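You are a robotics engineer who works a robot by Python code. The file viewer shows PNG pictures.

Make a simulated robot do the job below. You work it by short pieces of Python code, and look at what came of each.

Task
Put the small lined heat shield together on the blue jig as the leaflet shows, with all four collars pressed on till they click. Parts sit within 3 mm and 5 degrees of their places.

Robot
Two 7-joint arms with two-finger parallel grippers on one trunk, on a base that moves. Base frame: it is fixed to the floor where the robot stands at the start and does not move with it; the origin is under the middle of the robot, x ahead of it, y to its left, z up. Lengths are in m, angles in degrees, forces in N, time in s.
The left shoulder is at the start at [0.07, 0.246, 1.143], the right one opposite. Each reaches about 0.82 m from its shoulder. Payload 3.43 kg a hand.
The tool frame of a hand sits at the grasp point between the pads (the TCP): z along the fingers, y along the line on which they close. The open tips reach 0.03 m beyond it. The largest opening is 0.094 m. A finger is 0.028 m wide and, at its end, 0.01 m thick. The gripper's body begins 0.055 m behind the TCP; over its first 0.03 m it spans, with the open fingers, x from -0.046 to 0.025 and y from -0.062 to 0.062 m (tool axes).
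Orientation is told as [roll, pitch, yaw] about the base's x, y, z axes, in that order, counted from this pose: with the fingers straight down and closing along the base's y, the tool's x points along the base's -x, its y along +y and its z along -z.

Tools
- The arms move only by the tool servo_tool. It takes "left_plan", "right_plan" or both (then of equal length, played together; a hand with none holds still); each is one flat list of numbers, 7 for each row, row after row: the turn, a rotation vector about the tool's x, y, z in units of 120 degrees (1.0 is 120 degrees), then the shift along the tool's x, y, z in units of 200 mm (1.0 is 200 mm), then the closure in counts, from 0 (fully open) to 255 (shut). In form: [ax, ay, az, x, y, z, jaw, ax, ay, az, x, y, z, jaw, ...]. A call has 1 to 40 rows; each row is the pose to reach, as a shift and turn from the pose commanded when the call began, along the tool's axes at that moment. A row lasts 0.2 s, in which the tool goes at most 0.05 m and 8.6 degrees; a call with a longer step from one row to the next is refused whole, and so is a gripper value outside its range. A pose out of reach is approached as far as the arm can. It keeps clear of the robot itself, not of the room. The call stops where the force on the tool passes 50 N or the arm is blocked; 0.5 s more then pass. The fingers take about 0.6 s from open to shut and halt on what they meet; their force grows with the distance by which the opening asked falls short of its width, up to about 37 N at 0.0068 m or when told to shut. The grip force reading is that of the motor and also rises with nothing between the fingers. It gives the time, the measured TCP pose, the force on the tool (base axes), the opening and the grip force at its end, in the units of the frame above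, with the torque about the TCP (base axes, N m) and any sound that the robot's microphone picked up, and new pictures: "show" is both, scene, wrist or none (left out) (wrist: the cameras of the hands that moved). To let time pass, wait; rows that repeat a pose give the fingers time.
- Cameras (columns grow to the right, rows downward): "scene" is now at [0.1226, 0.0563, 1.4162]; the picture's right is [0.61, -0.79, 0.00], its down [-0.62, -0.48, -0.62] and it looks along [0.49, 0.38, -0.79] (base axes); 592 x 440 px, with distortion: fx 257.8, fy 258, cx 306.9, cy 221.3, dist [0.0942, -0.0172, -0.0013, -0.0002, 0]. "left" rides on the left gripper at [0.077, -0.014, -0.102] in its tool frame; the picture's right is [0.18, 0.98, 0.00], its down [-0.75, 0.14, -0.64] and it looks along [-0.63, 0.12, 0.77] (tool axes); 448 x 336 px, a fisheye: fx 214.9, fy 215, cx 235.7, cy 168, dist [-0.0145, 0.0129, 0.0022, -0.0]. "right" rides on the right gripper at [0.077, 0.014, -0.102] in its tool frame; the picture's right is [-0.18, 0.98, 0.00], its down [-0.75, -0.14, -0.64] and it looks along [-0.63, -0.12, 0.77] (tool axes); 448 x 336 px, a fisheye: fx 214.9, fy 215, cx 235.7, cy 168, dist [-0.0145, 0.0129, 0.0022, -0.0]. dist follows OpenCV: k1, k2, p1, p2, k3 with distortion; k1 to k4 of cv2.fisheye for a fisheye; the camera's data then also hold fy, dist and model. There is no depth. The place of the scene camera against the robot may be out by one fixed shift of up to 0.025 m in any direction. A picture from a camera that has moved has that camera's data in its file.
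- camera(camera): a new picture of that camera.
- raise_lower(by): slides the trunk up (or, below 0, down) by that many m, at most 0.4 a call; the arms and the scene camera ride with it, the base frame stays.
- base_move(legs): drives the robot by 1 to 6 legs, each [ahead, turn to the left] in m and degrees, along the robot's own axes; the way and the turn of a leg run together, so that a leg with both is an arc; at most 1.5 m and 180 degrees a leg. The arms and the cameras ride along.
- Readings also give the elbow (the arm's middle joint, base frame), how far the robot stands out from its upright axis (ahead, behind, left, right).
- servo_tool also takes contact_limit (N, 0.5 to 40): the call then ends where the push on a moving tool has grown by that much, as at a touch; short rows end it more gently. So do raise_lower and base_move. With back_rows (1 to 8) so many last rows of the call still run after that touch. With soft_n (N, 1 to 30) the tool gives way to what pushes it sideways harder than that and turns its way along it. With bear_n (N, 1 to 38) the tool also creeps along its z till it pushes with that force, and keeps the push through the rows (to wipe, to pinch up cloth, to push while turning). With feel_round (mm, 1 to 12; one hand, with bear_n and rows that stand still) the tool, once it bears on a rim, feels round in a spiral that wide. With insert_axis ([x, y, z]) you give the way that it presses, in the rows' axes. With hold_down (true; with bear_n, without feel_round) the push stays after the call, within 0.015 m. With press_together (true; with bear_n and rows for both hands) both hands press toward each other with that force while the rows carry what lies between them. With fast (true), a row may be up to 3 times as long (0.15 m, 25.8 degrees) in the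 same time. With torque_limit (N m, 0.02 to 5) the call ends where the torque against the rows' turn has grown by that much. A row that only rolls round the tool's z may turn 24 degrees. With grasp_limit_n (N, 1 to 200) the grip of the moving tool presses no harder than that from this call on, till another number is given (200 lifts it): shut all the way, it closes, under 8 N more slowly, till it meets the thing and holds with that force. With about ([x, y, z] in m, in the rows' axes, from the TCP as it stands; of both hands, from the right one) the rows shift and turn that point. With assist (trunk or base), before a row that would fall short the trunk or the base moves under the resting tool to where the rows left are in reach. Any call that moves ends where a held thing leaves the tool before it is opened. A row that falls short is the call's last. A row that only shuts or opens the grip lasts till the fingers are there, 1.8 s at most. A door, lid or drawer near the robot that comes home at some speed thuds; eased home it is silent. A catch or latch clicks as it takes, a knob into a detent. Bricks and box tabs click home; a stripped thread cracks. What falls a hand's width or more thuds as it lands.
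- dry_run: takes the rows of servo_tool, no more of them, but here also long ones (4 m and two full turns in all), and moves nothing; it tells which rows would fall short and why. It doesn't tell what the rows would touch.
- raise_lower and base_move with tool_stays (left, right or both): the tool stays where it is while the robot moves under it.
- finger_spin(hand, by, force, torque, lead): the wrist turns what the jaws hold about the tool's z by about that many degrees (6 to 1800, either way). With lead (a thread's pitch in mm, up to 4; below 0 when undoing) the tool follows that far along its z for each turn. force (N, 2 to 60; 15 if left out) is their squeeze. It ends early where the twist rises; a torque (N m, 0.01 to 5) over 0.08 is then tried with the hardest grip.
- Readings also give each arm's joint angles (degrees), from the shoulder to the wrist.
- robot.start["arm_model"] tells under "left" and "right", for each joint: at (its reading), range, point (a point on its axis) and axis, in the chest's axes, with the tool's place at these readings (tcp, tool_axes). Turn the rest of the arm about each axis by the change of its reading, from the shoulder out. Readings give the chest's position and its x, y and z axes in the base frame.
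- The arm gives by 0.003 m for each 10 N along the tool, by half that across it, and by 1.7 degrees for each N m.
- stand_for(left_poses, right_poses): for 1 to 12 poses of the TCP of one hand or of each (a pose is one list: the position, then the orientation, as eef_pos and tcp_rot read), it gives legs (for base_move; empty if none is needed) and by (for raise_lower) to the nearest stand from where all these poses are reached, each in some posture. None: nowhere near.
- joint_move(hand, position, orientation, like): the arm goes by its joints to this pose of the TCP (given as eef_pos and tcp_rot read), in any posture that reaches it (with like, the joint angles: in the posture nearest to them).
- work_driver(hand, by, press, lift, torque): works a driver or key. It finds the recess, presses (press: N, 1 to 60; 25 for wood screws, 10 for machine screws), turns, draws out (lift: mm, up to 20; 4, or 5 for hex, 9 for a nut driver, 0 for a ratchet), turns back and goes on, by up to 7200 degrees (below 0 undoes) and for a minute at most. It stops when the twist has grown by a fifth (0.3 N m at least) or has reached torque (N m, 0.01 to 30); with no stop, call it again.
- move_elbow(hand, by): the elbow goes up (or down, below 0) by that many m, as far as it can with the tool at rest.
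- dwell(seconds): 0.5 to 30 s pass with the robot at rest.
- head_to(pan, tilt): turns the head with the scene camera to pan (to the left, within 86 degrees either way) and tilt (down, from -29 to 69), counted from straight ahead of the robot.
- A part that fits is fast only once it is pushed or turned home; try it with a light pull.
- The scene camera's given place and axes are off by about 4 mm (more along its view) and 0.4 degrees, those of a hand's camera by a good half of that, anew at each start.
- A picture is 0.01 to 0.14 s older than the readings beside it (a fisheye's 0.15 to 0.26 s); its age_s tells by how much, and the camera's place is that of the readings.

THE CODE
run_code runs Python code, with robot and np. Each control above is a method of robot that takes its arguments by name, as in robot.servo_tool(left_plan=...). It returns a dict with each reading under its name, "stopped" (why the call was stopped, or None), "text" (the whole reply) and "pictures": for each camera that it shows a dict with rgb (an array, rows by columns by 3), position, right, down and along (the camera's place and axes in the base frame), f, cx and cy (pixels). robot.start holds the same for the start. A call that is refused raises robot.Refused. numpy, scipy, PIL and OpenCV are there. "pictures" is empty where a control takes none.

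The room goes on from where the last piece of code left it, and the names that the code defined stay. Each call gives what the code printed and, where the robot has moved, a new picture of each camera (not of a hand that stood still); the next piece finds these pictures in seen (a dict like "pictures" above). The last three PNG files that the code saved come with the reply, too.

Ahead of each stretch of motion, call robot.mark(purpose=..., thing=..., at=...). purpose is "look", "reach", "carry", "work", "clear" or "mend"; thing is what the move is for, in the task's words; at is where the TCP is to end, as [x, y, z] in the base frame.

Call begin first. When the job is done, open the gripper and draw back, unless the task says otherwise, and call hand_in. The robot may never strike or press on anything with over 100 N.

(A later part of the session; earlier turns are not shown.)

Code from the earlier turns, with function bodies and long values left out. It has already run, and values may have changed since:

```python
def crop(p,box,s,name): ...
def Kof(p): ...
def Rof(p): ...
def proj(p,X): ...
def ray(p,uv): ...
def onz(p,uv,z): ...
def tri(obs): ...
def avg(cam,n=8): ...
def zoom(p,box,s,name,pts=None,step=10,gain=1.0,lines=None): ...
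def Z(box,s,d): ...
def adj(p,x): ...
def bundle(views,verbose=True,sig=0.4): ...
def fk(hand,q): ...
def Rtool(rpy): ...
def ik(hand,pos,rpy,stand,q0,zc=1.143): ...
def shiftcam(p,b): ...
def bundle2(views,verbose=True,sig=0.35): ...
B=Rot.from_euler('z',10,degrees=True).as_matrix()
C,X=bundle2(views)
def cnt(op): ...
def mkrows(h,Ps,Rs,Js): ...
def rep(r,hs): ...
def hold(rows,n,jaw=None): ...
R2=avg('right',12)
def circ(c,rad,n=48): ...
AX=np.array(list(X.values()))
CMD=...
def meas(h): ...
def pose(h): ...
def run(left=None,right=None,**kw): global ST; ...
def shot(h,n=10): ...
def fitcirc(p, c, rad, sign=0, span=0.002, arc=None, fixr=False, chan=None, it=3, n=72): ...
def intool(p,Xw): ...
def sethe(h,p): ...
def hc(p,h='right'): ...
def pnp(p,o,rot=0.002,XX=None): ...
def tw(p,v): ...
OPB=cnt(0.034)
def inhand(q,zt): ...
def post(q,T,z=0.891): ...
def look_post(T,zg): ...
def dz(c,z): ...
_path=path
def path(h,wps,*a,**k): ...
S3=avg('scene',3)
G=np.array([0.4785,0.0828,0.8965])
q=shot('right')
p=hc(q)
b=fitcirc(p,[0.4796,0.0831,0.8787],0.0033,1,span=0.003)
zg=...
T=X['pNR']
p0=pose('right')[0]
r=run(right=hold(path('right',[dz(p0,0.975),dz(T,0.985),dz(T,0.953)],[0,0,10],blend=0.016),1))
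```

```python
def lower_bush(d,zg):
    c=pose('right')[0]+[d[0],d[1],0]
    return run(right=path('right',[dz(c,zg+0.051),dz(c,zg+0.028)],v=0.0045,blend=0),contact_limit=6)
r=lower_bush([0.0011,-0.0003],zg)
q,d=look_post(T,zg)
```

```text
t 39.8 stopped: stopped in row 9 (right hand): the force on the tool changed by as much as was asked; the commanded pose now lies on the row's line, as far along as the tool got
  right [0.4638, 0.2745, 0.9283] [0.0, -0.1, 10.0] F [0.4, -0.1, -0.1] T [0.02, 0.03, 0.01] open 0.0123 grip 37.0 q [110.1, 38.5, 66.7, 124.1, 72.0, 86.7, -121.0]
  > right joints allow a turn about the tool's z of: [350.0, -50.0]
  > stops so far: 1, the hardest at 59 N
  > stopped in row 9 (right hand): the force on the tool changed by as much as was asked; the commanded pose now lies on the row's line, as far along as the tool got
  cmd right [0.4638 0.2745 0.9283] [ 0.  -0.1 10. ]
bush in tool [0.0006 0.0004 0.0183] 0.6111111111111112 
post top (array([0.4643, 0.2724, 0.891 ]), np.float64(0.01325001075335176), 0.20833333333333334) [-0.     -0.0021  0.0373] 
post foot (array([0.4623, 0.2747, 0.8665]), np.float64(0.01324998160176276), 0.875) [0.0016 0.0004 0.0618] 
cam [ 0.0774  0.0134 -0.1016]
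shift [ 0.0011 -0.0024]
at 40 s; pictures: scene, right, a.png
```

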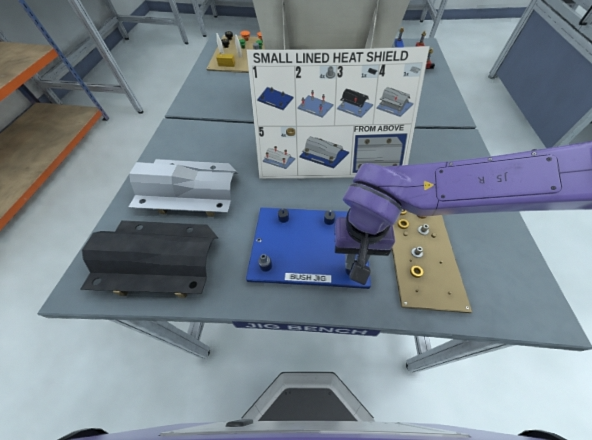

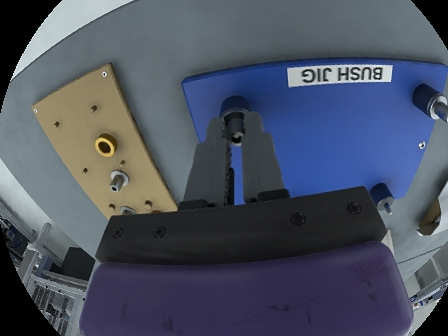

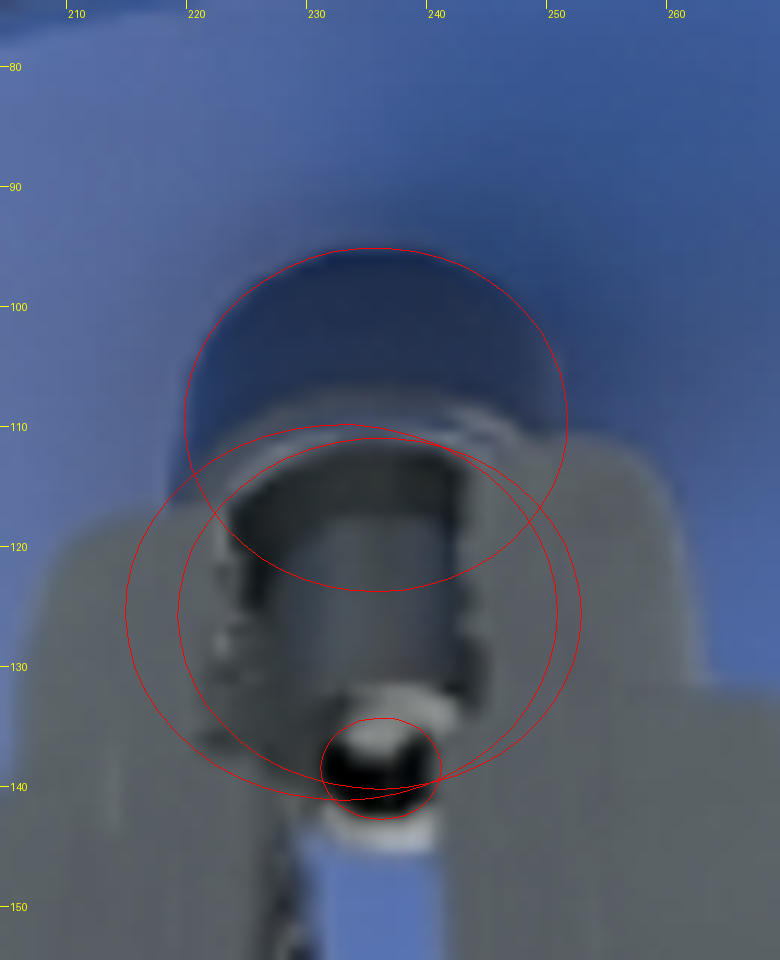

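```python
PLACED={'NL':np.array([0.4297,0.4612]),'NR':np.array([0.4626,0.2747])}
def to_bush(prev,name,key,rpy=[0,0,10]):
    p0=pose('right')[0]
    robot.mark(purpose="clear",thing=prev,at=[float(p0[0]),float(p0[1]),0.975])
    r=run(right=[0,0,0,0,0,0,OPB])
    G=dz(X[key],0.8965)
    robot.mark(purpose="reach",thing=name,at=[float(v) for v in G])
    r=run(right=path('right',[dz(p0,0.98),dz(G,0.97),dz(G,0.925)],rpy,blend=0.014))
    q=shot('right'); p=hc(q)
    b=fitcirc(p,X[key],0.0033,1,span=0.003); print(b,intool(q,b[0]))
    zoom(q,(150,50,330,210),6,'a.png',lines=[proj(p,circ(b[0],.0033))])
    return q,b[0]
R10,bc=to_bush("second bush","third bush",'bC')
```

```text
t 40.4 stopped: None
  right [0.4639, 0.2746, 0.9282] [0.0, -0.2, 10.0] F [-0.4, 0.3, -0.1] T [0.02, 0.0, 0.0] open 0.0337 grip 0.2 q [110.1, 38.5, 66.7, 124.1, 72.0, 86.7, -121.0]
  > left_mean force: [0.22, 0.18, -0.23]
  > right_mean force: [-0.28, 0.21, -0.08]
  > right joints allow a turn about the tool's z of: [350.0, -50.0]
  > stops so far: 1, the hardest at 59 N
  cmd right [0.4638 0.2745 0.9283] [ 0.  -0.1 10. ]
t 42.8 stopped: None
  right [0.5434, 0.1316, 0.9237] [0.1, 0.0, 10.1] F [0.0, 0.1, -0.8] T [-0.01, -0.01, 0.02] open 0.0337 grip 0.0 q [118.4, 63.2, 54.1, 121.8, 69.2, 89.3, -149.5]
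  > right joints allow a turn about the tool's z of: [330.0, -20.0]
  > stops so far: 1, the hardest at 59 N
  cmd right [0.5434 0.1333 0.925 ] [ 0.  0. 10.]
(array([0.5438, 0.1331, 0.8792]), np.float64(0.0033803474684418536), 1.0) [-0.0006  0.0013  0.0445]
at 43 s; pictures: scene, right, a.png
```

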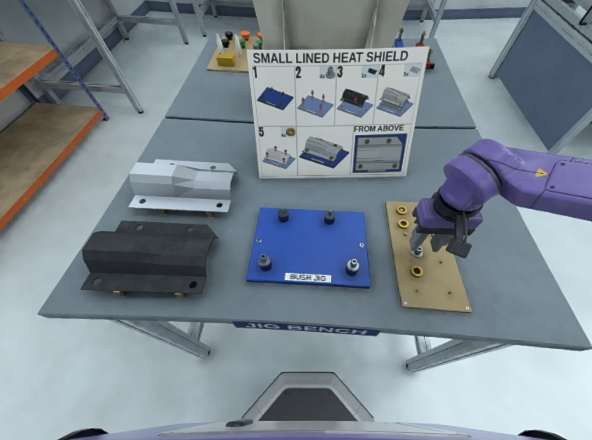

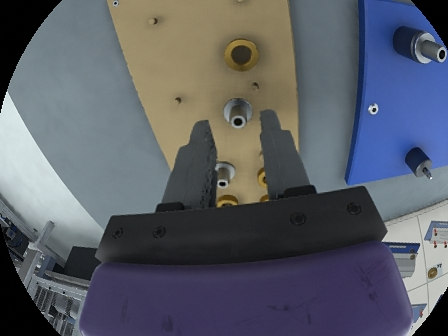

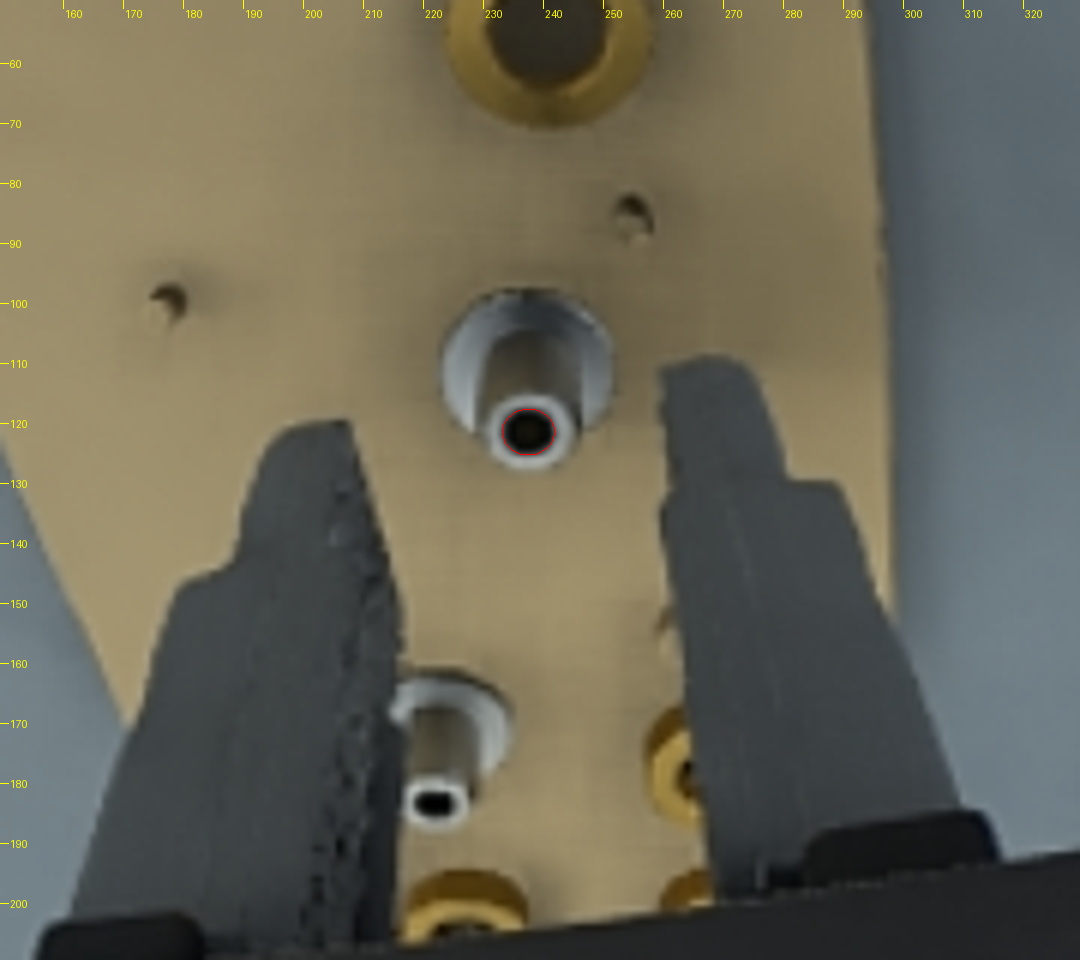

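```python
def grip_bush(q,bc,z=0.897):
    o=intool(q,bc); c=pose('right')[0]+pose('right')[1]@[0.7*o[0],0.7*(o[1]-0.0004),0]
    r=run(right=path('right',[dz(c,z)],v=0.014))
    assert not r['stopped'] and np.linalg.norm(r['right_wrist_force'])<4
    r=run(right=[0,0,0,0,0,0,255.]); assert 0.011<r['right_opening']<0.0145
    return meas('right')[0][2]
zg=grip_bush(R10,bc)
T=X['pFL']+[0.0005,0.001,0]; p0=pose('right')[0]
robot.mark(purpose="carry",thing="third bush",at=[float(T[0]),float(T[1]),0.929])
r=run(right=hold(path('right',[dz(p0,0.975),dz(T,0.985),dz(T,0.953)],[0,0,10],blend=0.016),1))
R11,d=look_post(T,zg)
```

```text
t 43.8 stopped: None
  right [0.544, 0.1332, 0.8954] [0.1, 0.0, 10.1] F [-0.2, 0.1, -0.1] T [0.0, -0.01, 0.0] open 0.0337 grip 0.1 q [113.2, 62.4, 54.6, 120.8, 66.9, 85.7, -147.2]
  > right joints allow a turn about the tool's z of: [330.0, -20.0]
  > stops so far: 1, the hardest at 59 N
  cmd right [0.5437 0.134  0.897 ] [ 0.  0. 10.]
t 44.4 stopped: None
  right [0.544, 0.1331, 0.895] [0.1, 0.0, 10.1] F [0.8, 0.1, 0.4] T [0.02, -0.03, 0.03] open 0.0124 grip 36.4 q [113.1, 62.4, 54.6, 120.7, 66.9, 85.7, -147.2]
  > left_mean force: [-0.07, 0.03, 0.5]
  > right_mean force: [0.25, 0.0, -0.04]
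  > right joints allow a turn about the tool's z of: [330.0, -20.0]
  > stops so far: 1, the hardest at 59 N
  cmd right [0.5437 0.134  0.897 ] [ 0.  0. 10.]
t 47.9 stopped: None
  right [0.5647, 0.4582, 0.951] [0.1, 0.0, 10.1] F [0.7, 0.3, -0.3] T [-0.01, 0.01, 0.03] open 0.0124 grip 36.9 q [103.8, 0.8, 71.2, 69.8, 82.0, 93.2, -140.4]
  > right joints allow a turn about the tool's z of: [320.0, -30.0]
  > stops so far: 1, the hardest at 59 N
  cmd right [0.5628 0.4587 0.953 ] [ 0.  0. 10.]
bush in tool [-0.001   0.0004  0.0163] 0.7777777777777778 
post top (array([0.5627, 0.4601, 0.891 ]), np.float64(0.013249880859487636), 1.0) [0.0017 0.0021 0.06  ] 
post foot (array([0.5632, 0.4602, 0.8665]), np.float64(0.013249917307695877), 0.8611111111111112) [0.0011 0.0021 0.0845] 
cam [ 0.0788  0.0139 -0.1022]
shift [-0.003   0.0012]
at 48 s; pictures: scene, right, a.png
```

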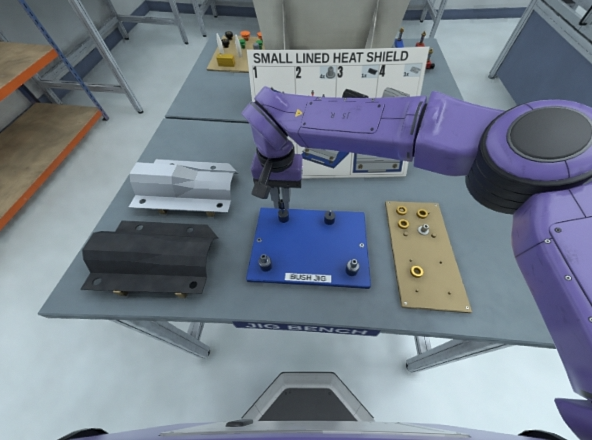

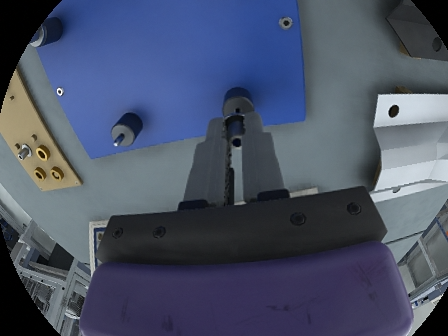

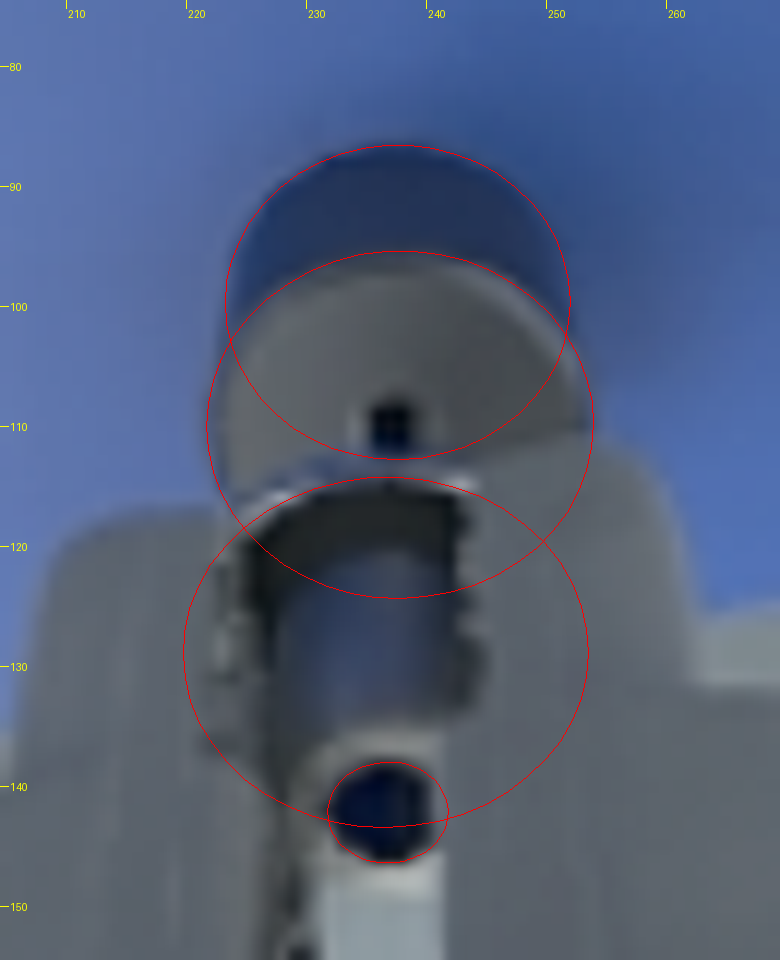

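```python
r=lower_bush([-0.0026,0.0009],zg+0.002)
q,d=look_post(T,zg)
```

```text
t 49.6 stopped: stopped in row 6 (right hand): the force on the tool changed by as much as was asked; the commanded pose now lies on the row's line, as far along as the tool got
  right [0.5617, 0.4585, 0.941] [0.1, 0.0, 10.1] F [0.3, 0.2, 1.3] T [0.01, -0.03, -0.02] open 0.0124 grip 37.1 q [103.0, 0.7, 71.0, 70.4, 81.5, 92.2, -139.2]
  > right joints allow a turn about the tool's z of: [320.0, -30.0]
  > stops so far: 1, the hardest at 59 N
  > stopped in row 6 (right hand): the force on the tool changed by as much as was asked; the commanded pose now lies on the row's line, as far along as the tool got
  cmd right [0.5617 0.4585 0.941 ] [ 0.1  0.  10.1]
bush in tool [-0.0011  0.0004  0.0163] 0.7083333333333334 
post top (array([0.564, 0.459, 0.891]), np.float64(0.013250036483476283), 0.6666666666666666) [-0.0024  0.      0.05  ] 
post foot (array([0.5644, 0.4592, 0.8665]), np.float64(0.01325002012283012), 1.0) [-0.0028  0.0001  0.0745] 
cam [ 0.0789  0.0146 -0.1033]
shift [ 0.0013 -0.0001]
at 50 s; pictures: scene, right, a.png
```

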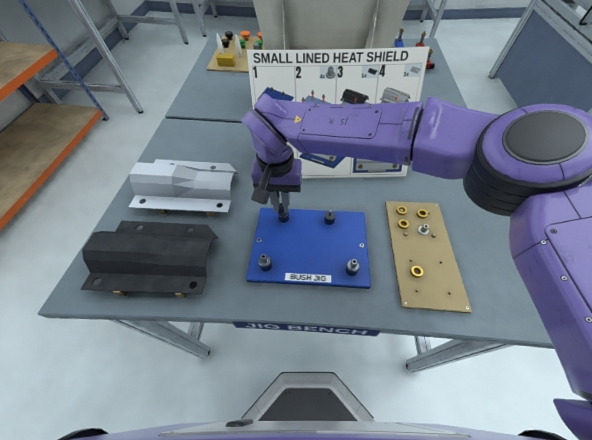

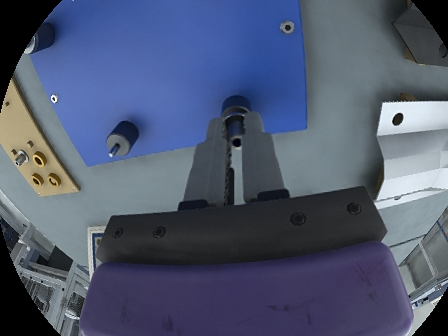

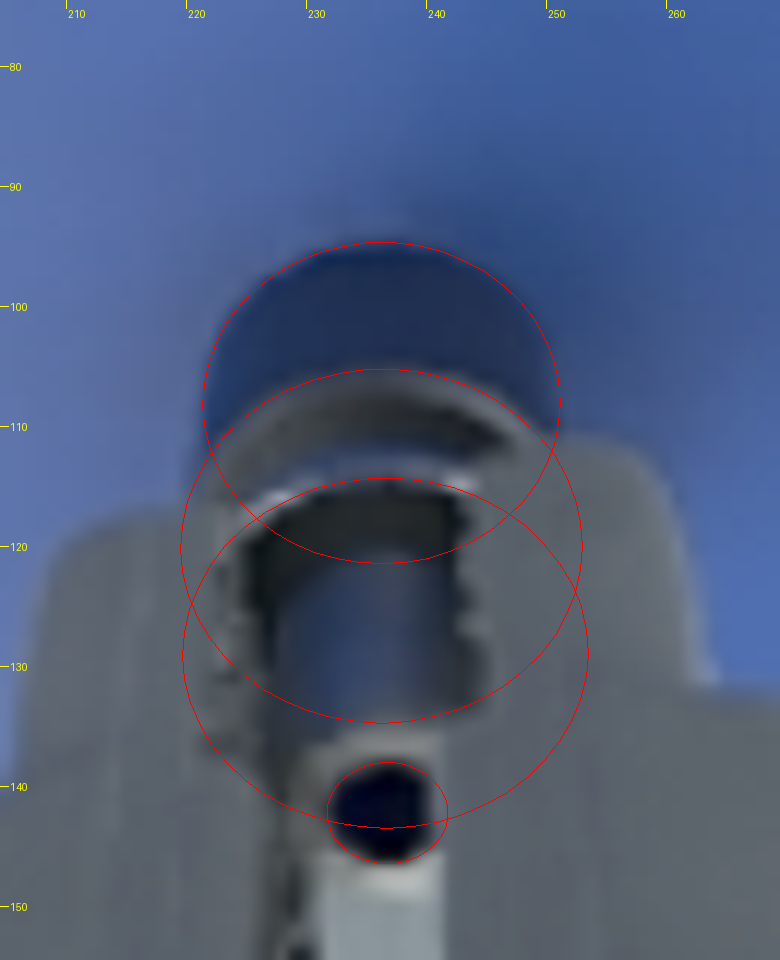

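```python
c=pose('right')[0]+[0.0015,-0.0001,0]
r=run(right=path('right',[dz(c,0.9412),dz(c,0.923)],v=0.003,blend=0),contact_limit=6)
q,d=look_post(T,zg)
```

```text
t 51.1 stopped: stopped in row 5 (right hand): the force on the tool changed by as much as was asked; the commanded pose now lies on the row's line, as far along as the tool got
  right [0.5617, 0.4596, 0.9411] [0.1, 0.0, 10.1] F [0.8, -0.8, 0.4] T [0.0, -0.04, -0.04] open 0.0124 grip 36.9 q [102.9, 0.6, 71.0, 70.2, 81.5, 92.2, -139.3]
  > right joints allow a turn about the tool's z of: [320.0, -30.0]
  > stops so far: 1, the hardest at 59 N
  > stopped in row 5 (right hand): the force on the tool changed by as much as was asked; the commanded pose now lies on the row's line, as far along as the tool got
  cmd right [0.5617 0.4596 0.9411] [ 0.1  0.  10.1]
bush in tool [-0.0011  0.0003  0.0163] 0.6666666666666666 
post top (array([0.564 , 0.4595, 0.891 ]), np.float64(0.01325005956082878), 0.5972222222222222) [-0.0023 -0.0006  0.0501] 
post foot (array([0.5645, 0.4597, 0.8665]), np.float64(0.01324999256711048), 0.9166666666666666) [-0.0028 -0.0006  0.0746] 
cam [ 0.0789  0.014  -0.1033]
shift [ 0.0013 -0.0007]
at 51 s; pictures: scene, a.png
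```

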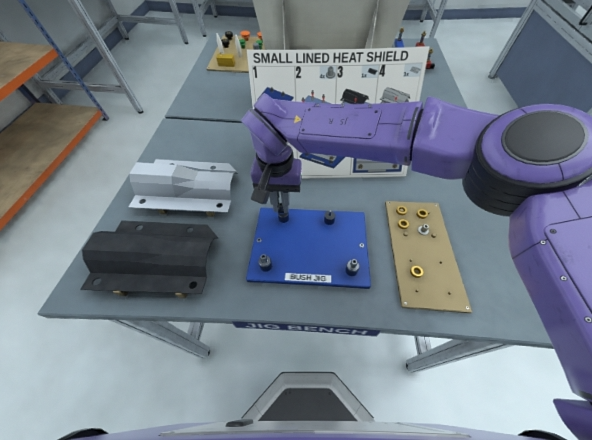

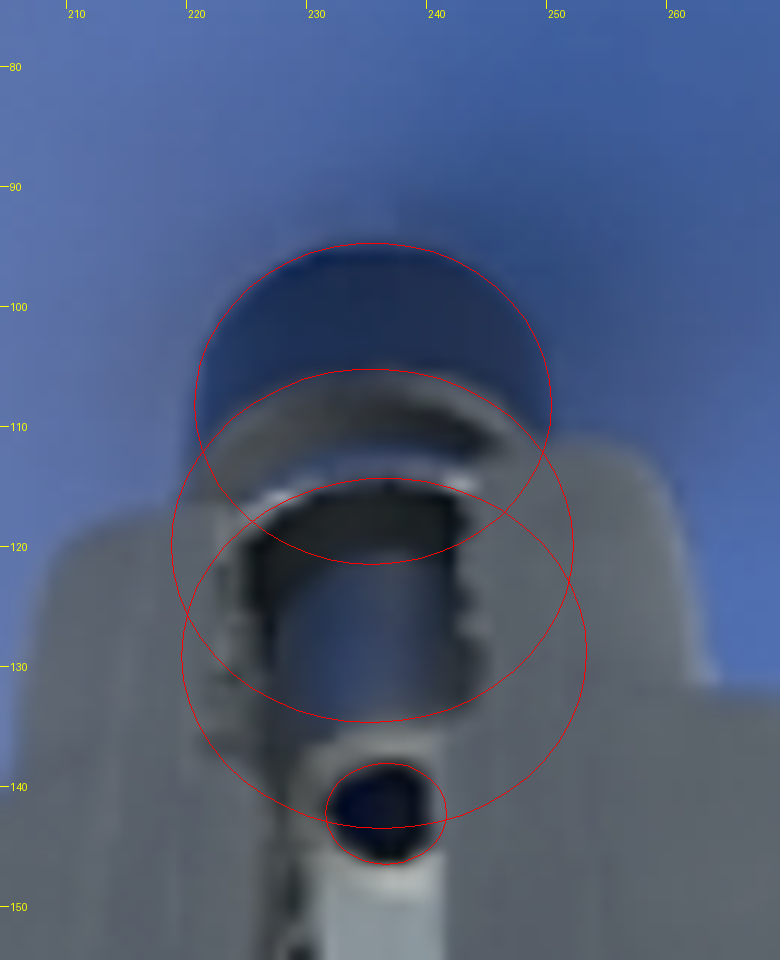

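```python
c=pose('right')[0]+[0.0017,-0.0007,0]
rows=mkrows('right',[dz(c,z) for z in (0.9422,0.9422,0.940,0.937,0.934,0.931,0.928,0.925,0.923)],[pose('right')[1]]*9,[255]*9)
r=run(right=rows,contact_limit=6)
q,d=look_post(T,zg)
```

```text
t 53.8 stopped: stopped in row 9 (right hand): the force on the tool changed by as much as was asked; the commanded pose now lies on the row's line, as far along as the tool got
  right [0.5634, 0.4587, 0.9265] [0.1, 0.0, 10.1] F [-0.3, 0.8, 0.5] T [0.01, -0.01, 0.01] open 0.0124 grip 36.9 q [101.3, 0.3, 70.3, 69.5, 81.0, 90.8, -139.0]
  > right joints allow a turn about the tool's z of: [320.0, -30.0]
  > stops so far: 1, the hardest at 59 N
  > stopped in row 9 (right hand): the force on the tool changed by as much as was asked; the commanded pose now lies on the row's line, as far along as the tool got
  cmd right [0.5634 0.4587 0.9265] [ 0.1  0.  10.1]
bush in tool [-0.001   0.0005  0.0163] 0.7361111111111112 
post top (array([0.5654, 0.4557, 0.891 ]), np.float64(0.01325000645830065), 0.1527777777777778) [-0.0014 -0.0034  0.0355] 
post foot (array([0.5634, 0.4594, 0.8665]), np.float64(0.013249996352122765), 0.8888888888888888) [-0.0001  0.0006  0.06  ] 
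cam [ 0.0774  0.0139 -0.1018]
shift [ 0.0011 -0.0037]
at 54 s; pictures: scene, right, a.png
```

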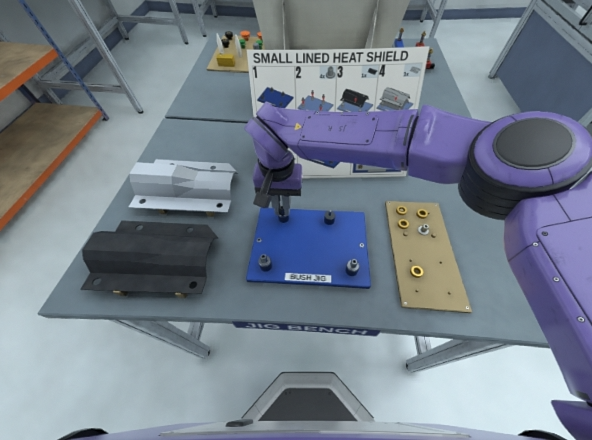

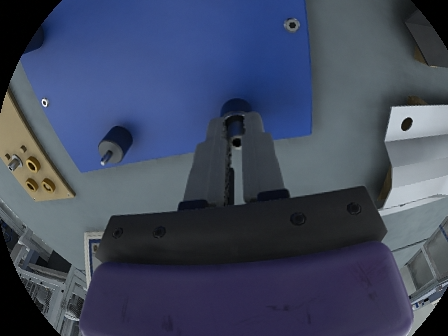

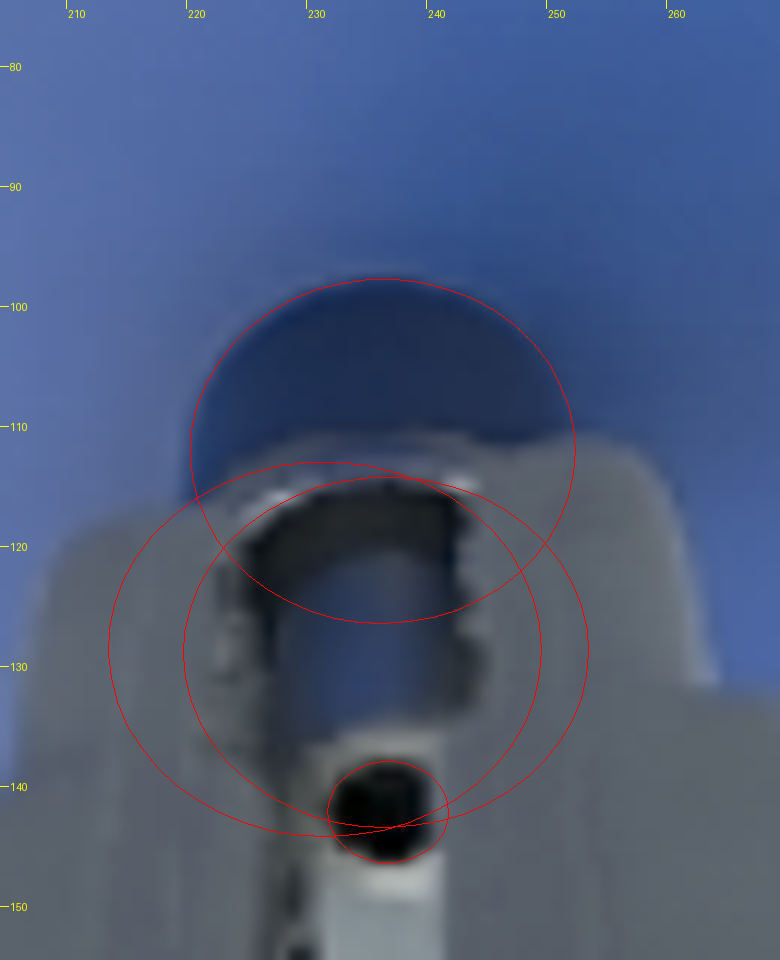

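```python
PLACED['FL']=np.array([0.5640,0.4594])
R12,bc=to_bush("third bush","fourth bush",'bD')
```

```text
t 54.4 stopped: None
  right [0.5635, 0.4588, 0.9263] [0.1, 0.0, 10.1] F [-0.5, -0.7, -1.1] T [-0.02, 0.01, -0.02] open 0.0336 grip 0.0 q [101.3, 0.3, 70.3, 69.4, 81.0, 90.8, -139.0]
  > left_mean force: [0.13, 0.01, -0.14]
  > right_mean force: [-0.04, 0.12, 0.25]
  > right joints allow a turn about the tool's z of: [320.0, -30.0]
  > stops so far: 1, the hardest at 59 N
  cmd right [0.5634 0.4587 0.9265] [ 0.1  0.  10.1]
t 58.0 stopped: None
  right [0.6082, 0.1168, 0.9248] [0.1, 0.0, 10.1] F [-0.2, 0.5, -0.1] T [0.02, -0.05, -0.03] open 0.0336 grip 0.0 q [116.2, 58.2, 54.5, 107.2, 73.6, 88.1, -159.4]
  > right joints allow a turn about the tool's z of: [340.0, -10.0]
  > stops so far: 1, the hardest at 59 N
  cmd right [0.6095 0.1182 0.925 ] [ 0.  0. 10.]
(array([0.61  , 0.1182, 0.8788]), np.float64(0.0033339642034362713), 1.0) [-0.002  0.001  0.046]
at 58 s; pictures: scene, right, a.png
```

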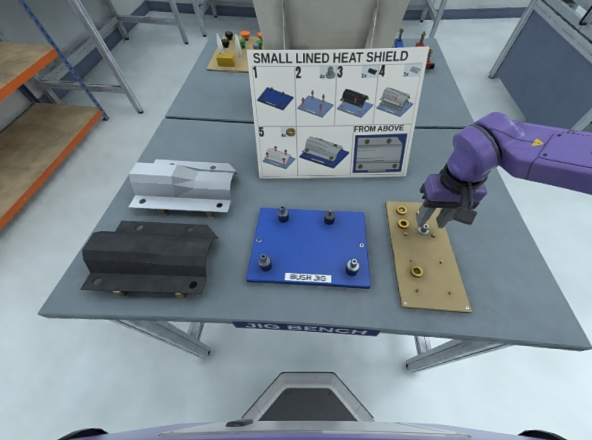

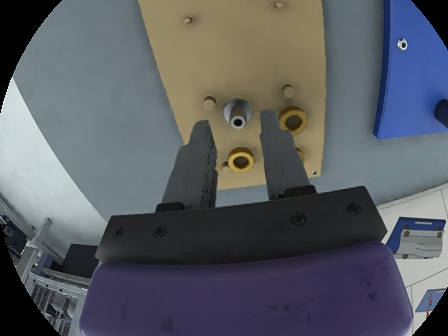

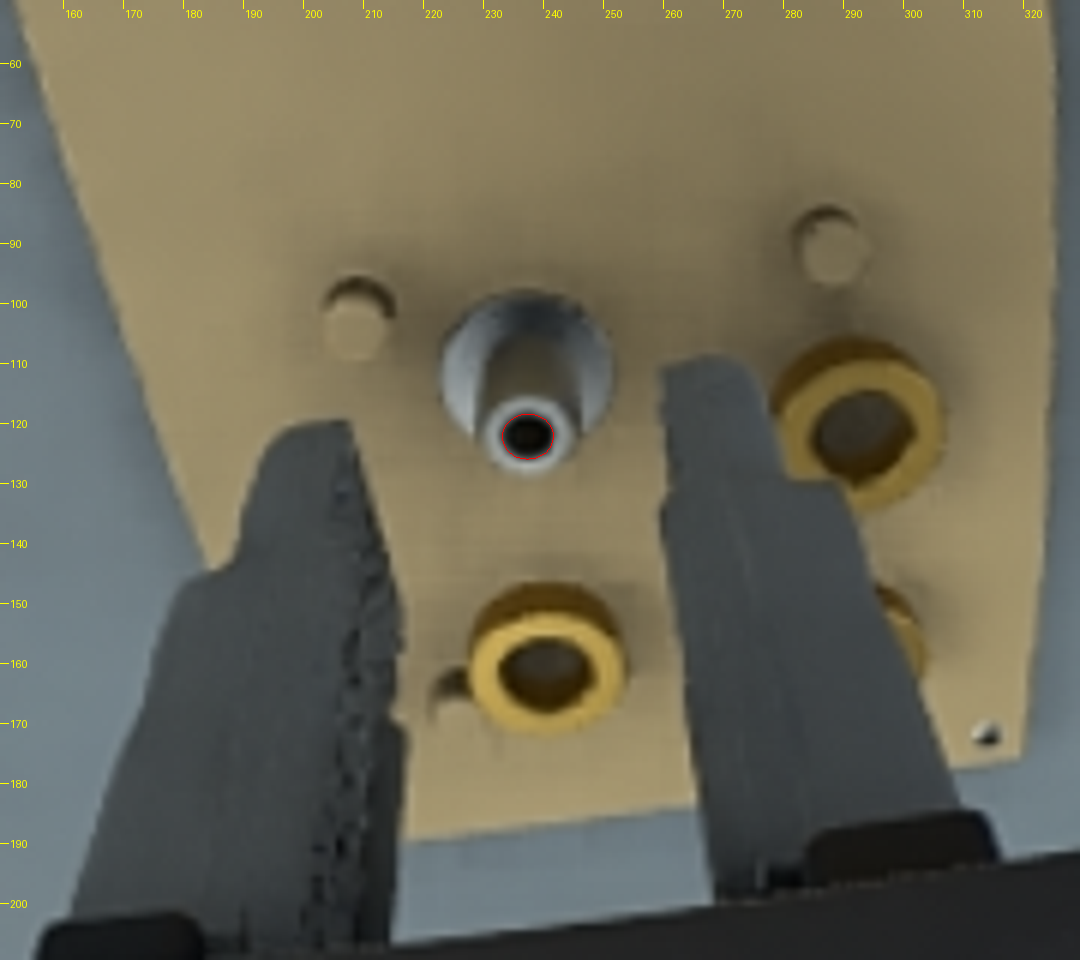

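```python
p=hc(R12)
for k in ('c2','c4'): print(k,fitcirc(p,dz(X[k],0.8667),0.0073,1))
print('c1',fitcirc(hc(R10),dz(X['c1'],0.8667),0.0073,1),fitcirc(hc(R2),dz(X['c1'],0.8667),0.0073,1))
print('pegs',onz(p,list(Z((150,50),6,dict(a=(357,328),b=(835,255),c=(458,718))).values()),0.8645))
zg=grip_bush(R12,bc,0.8975)
T=X['pFR']+[0.001,0.0005,0]; p0=pose('right')[0]
robot.mark(purpose="carry",thing="fourth bush",at=[float(T[0]),float(T[1]),0.929])
r=run(right=hold(path('right',[dz(p0,0.975),dz(T,0.985),dz(T,0.951)],[0,0,10],blend=0.016),1))
R13,d=look_post(T,zg)
```

```text
c2 (array([0.6155, 0.166 , 0.8667]), np.float64(0.007399985433282393), 0.7777777777777778)
c4 (array([0.6588, 0.1212, 0.8667]), np.float64(0.007620880070745826), 0.7361111111111112)
c1 (array([0.4941, 0.1357, 0.8667]), np.float64(0.0074663927759699615), 0.7916666666666666) (array([0.4949, 0.1356, 0.8667]), np.float64(0.007702807113092712), 0.8611111111111112)
pegs [[0.6002 0.0953 0.8645]
 [0.589  0.1595 0.8645]
 [0.6695 0.1067 0.8645]]
t 59.0 stopped: None
  right [0.6116, 0.1186, 0.8988] [0.1, 0.0, 10.1] F [-1.2, -1.1, 0.0] T [0.01, -0.03, -0.01] open 0.0336 grip 0.1 q [113.0, 57.2, 53.9, 106.2, 73.3, 84.3, -157.6]
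  > right joints allow a turn about the tool's z of: [340.0, -10.0]
  > stops so far: 1, the hardest at 59 N
  cmd right [0.6108 0.1188 0.8975] [ 0.  0. 10.]
t 59.6 stopped: None
  right [0.6118, 0.1185, 0.8984] [0.1, 0.0, 10.1] F [-0.1, 0.1, -0.9] T [0.01, -0.01, 0.02] open 0.0127 grip 37.5 q [112.9, 57.2, 53.9, 106.2, 73.3, 84.3, -157.6]
  > left_mean force: [-0.09, 0.22, 0.14]
  > right_mean force: [0.07, 0.11, 0.08]
  > right joints allow a turn about the tool's z of: [340.0, -10.0]
  > stops so far: 1, the hardest at 59 N
  cmd right [0.6108 0.1188 0.8975] [ 0.  0. 10.]
t 62.7 stopped: None
  right [0.583, 0.3458, 0.9536] [0.1, 0.0, 10.1] F [-0.2, 0.2, -0.4] T [0.02, -0.01, 0.0] open 0.0127 grip 37.3 q [108.1, 21.7, 67.9, 90.2, 80.8, 89.9, -140.7]
  > right joints allow a turn about the tool's z of: [320.0, -30.0]
  > stops so far: 1, the hardest at 59 N
  cmd right [0.5838 0.3459 0.951 ] [ 0.  0. 10.]
bush in tool [0.0001 0.0005 0.0197] 0.7638888888888888 
post top (array([0.5847, 0.3464, 0.891 ]), np.float64(0.013250192616112873), 0.9305555555555556) [-0.0018  0.0002  0.0626] 
post foot (array([0.5851, 0.3466, 0.8665]), np.float64(0.013249986309297626), 0.9861111111111112) [-0.0022  0.0003  0.0871] 
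cam [ 0.0784  0.0143 -0.1012]
shift [0.0019 0.0001]
at 63 s; pictures: scene, right, a.png
```

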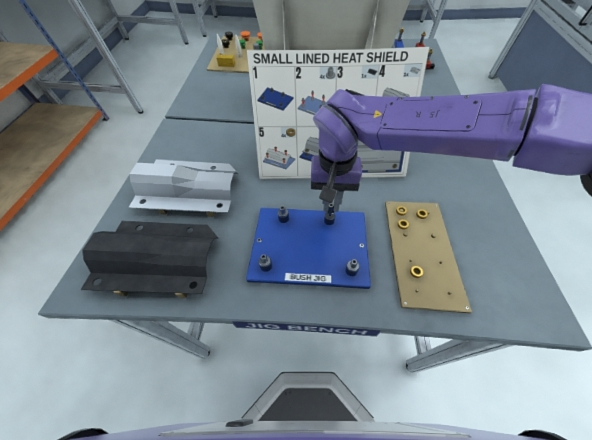

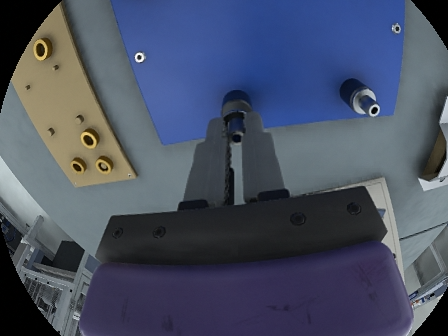

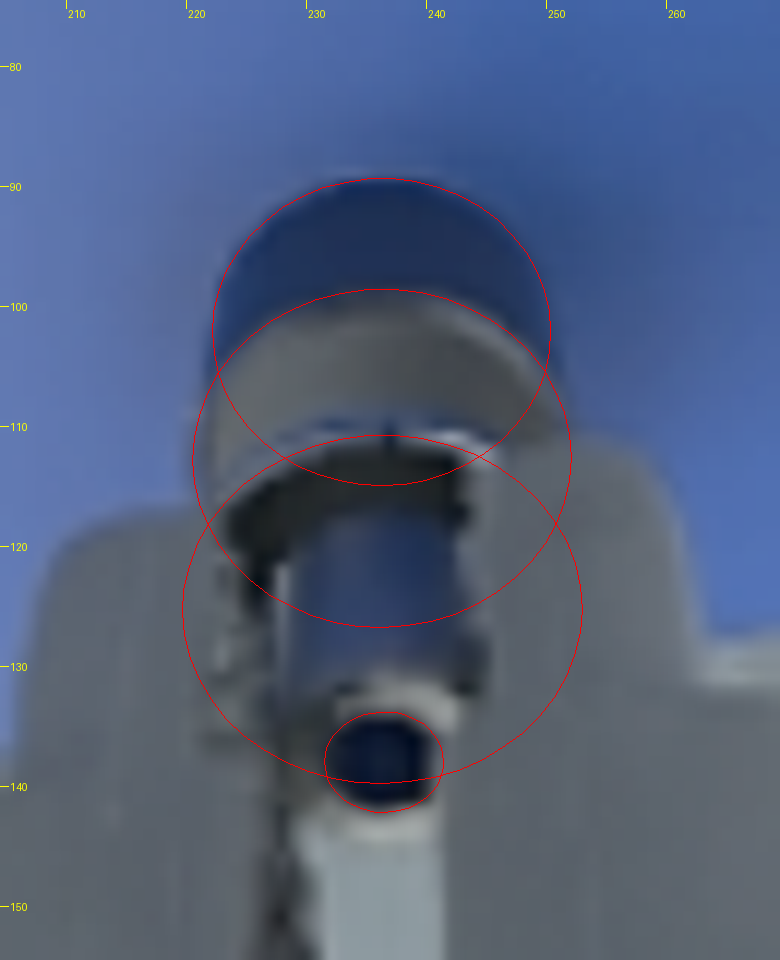

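```python
c=pose('right')[0]+[0.0023,0.0001,0]
r=run(right=path('right',[dz(c,0.9485),dz(c,0.925)],v=0.004,blend=0),contact_limit=6)
q,d=look_post(T,zg)
```

```text
t 65.1 stopped: stopped in row 9 (right hand): the force on the tool changed by as much as was asked; the commanded pose now lies on the row's line, as far along as the tool got
  right [0.583, 0.3452, 0.9308] [0.0, 0.1, 9.9] F [-2.7, -1.5, 0.9] T [-0.04, 0.1, -0.03] open 0.0127 grip 36.6 q [105.8, 21.1, 67.0, 89.1, 80.1, 87.8, -140.0]
  > right joints allow a turn about the tool's z of: [320.0, -30.0]
  > stops so far: 1, the hardest at 59 N
  > stopped in row 9 (right hand): the force on the tool changed by as much as was asked; the commanded pose now lies on the row's line, as far along as the tool got
  cmd right [0.583  0.3452 0.9308] [-0.   0.1  9.9]
bush in tool [0.0002 0.0003 0.0197] 0.6388888888888888 
post top (array([0.5847, 0.3432, 0.891 ]), np.float64(0.01325001238496288), 0.1527777777777778) [-0.0014 -0.0023  0.0398] 
post foot (array([0.5821, 0.3458, 0.8665]), np.float64(0.013250013354677233), 0.9027777777777778) [0.0007 0.0007 0.0643] 
cam [ 0.0755  0.0141 -0.1026]
shift [ 0.002  -0.0023]
at 65 s; pictures: scene, right, a.png
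```

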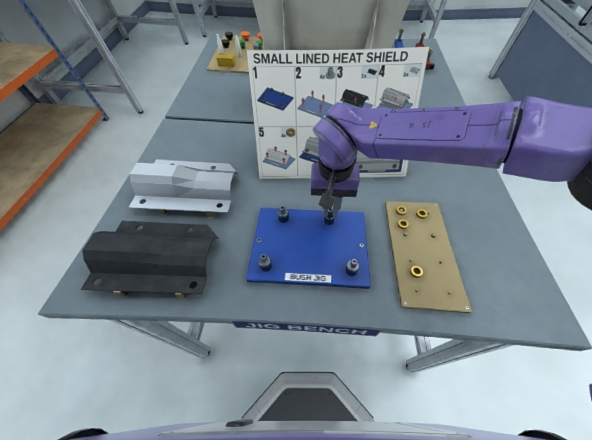

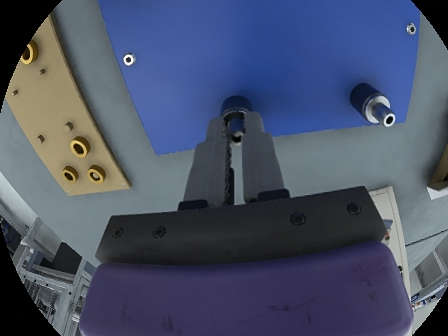

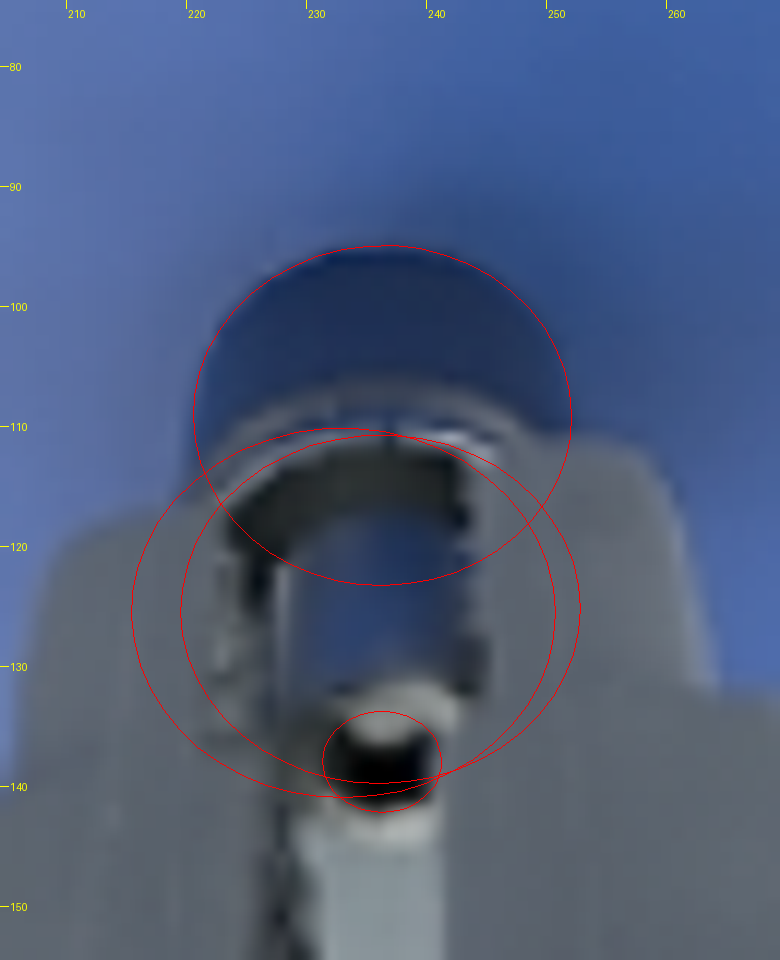

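```python
PLACED['FR']=np.array([0.5835,0.3458])
def W(v,u,z): return B@np.array([v,u,z])
p0=pose('right')[0]
robot.mark(purpose="clear",thing="fourth bush",at=[0.4945,0.1357,0.985])
r=run(right=[0,0,0,0,0,0,OPB])
GL=W(0.5138,0.642,0.9225)
lrows=path('left',[dz(GL,1.03),dz(GL,0.975)],[0,0,-80],blend=0.03,rwin=(0,0.92),w=8.2); n=len(lrows)//7
rrows=path('right',[dz(p0,0.99),[0.4945,0.1357,0.985]],[0,0,10],cnt(0.038),blend=0.016,n=n,jwin=(0.3,0.9))
d=robot.dry_run(left_plan=lrows,right_plan=rrows); print(d['text'],n)
if 'every row is in reach' in d['text']:
    robot.mark(purpose="reach",thing="black liner",at=[float(v) for v in GL])
    r=run(left=lrows,right=rrows)
    L2=shot('left',12); R14=shot('right',12); S4=avg('scene',3)
    zoom(L2,(60,0,420,240),4,'a.png',proj(adj(L2,C['l']),AX),gain=1.4)
    zoom(R14,(290,40,448,210),6,'b.png',proj(hc(R14),AX),gain=1.2)
```

```text
t 65.8 stopped: None
  right [0.5857, 0.3458, 0.9308] [0.0, 0.1, 10.0] F [0.2, -0.1, 0.9] T [-0.02, 0.0, 0.01] open 0.0336 grip 0.1 q [105.8, 21.1, 67.0, 89.1, 80.0, 87.7, -140.0]
  > left_mean force: [-0.01, -0.08, 0.0]
  > right_mean force: [-0.79, -0.24, 0.27]
  > right joints allow a turn about the tool's z of: [320.0, -30.0]
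  > stops so far: 1, the hardest at 59 N
  cmd right [0.583  0.3452 0.9308] [-0.   0.1  9.9]
every row is in reach 17
t 69.6 stopped: None
  left [0.392, 0.7213, 0.974] [-0.1, -0.1, -79.9] F [0.1, 0.6, -0.6] T [0.01, 0.01, -0.01] open 0.0939 grip 0.0 q [158.6, -2.0, -20.6, 121.0, 26.6, -47.1, -110.4]
  right [0.4978, 0.135, 0.9848] [0.1, -0.1, 10.0] F [-0.8, -0.1, -0.2] T [-0.02, 0.02, -0.04] open 0.0369 grip 0.0 q [128.6, 67.9, 55.6, 131.4, 71.2, 99.1, -148.9]
  > left joints allow a turn about the tool's z of: [140.0, -80.0]
  > right joints allow a turn about the tool's z of: [320.0, -20.0]
  > stops so far: 1, the hardest at 59 N
  cmd left [0.3945 0.7215 0.975 ] [  0.   0. -80.]
  cmd right [0.4945 0.1357 0.985 ] [ 0.  0. 10.]
at 70 s; pictures: scene, right, left, a.png, b.png
```

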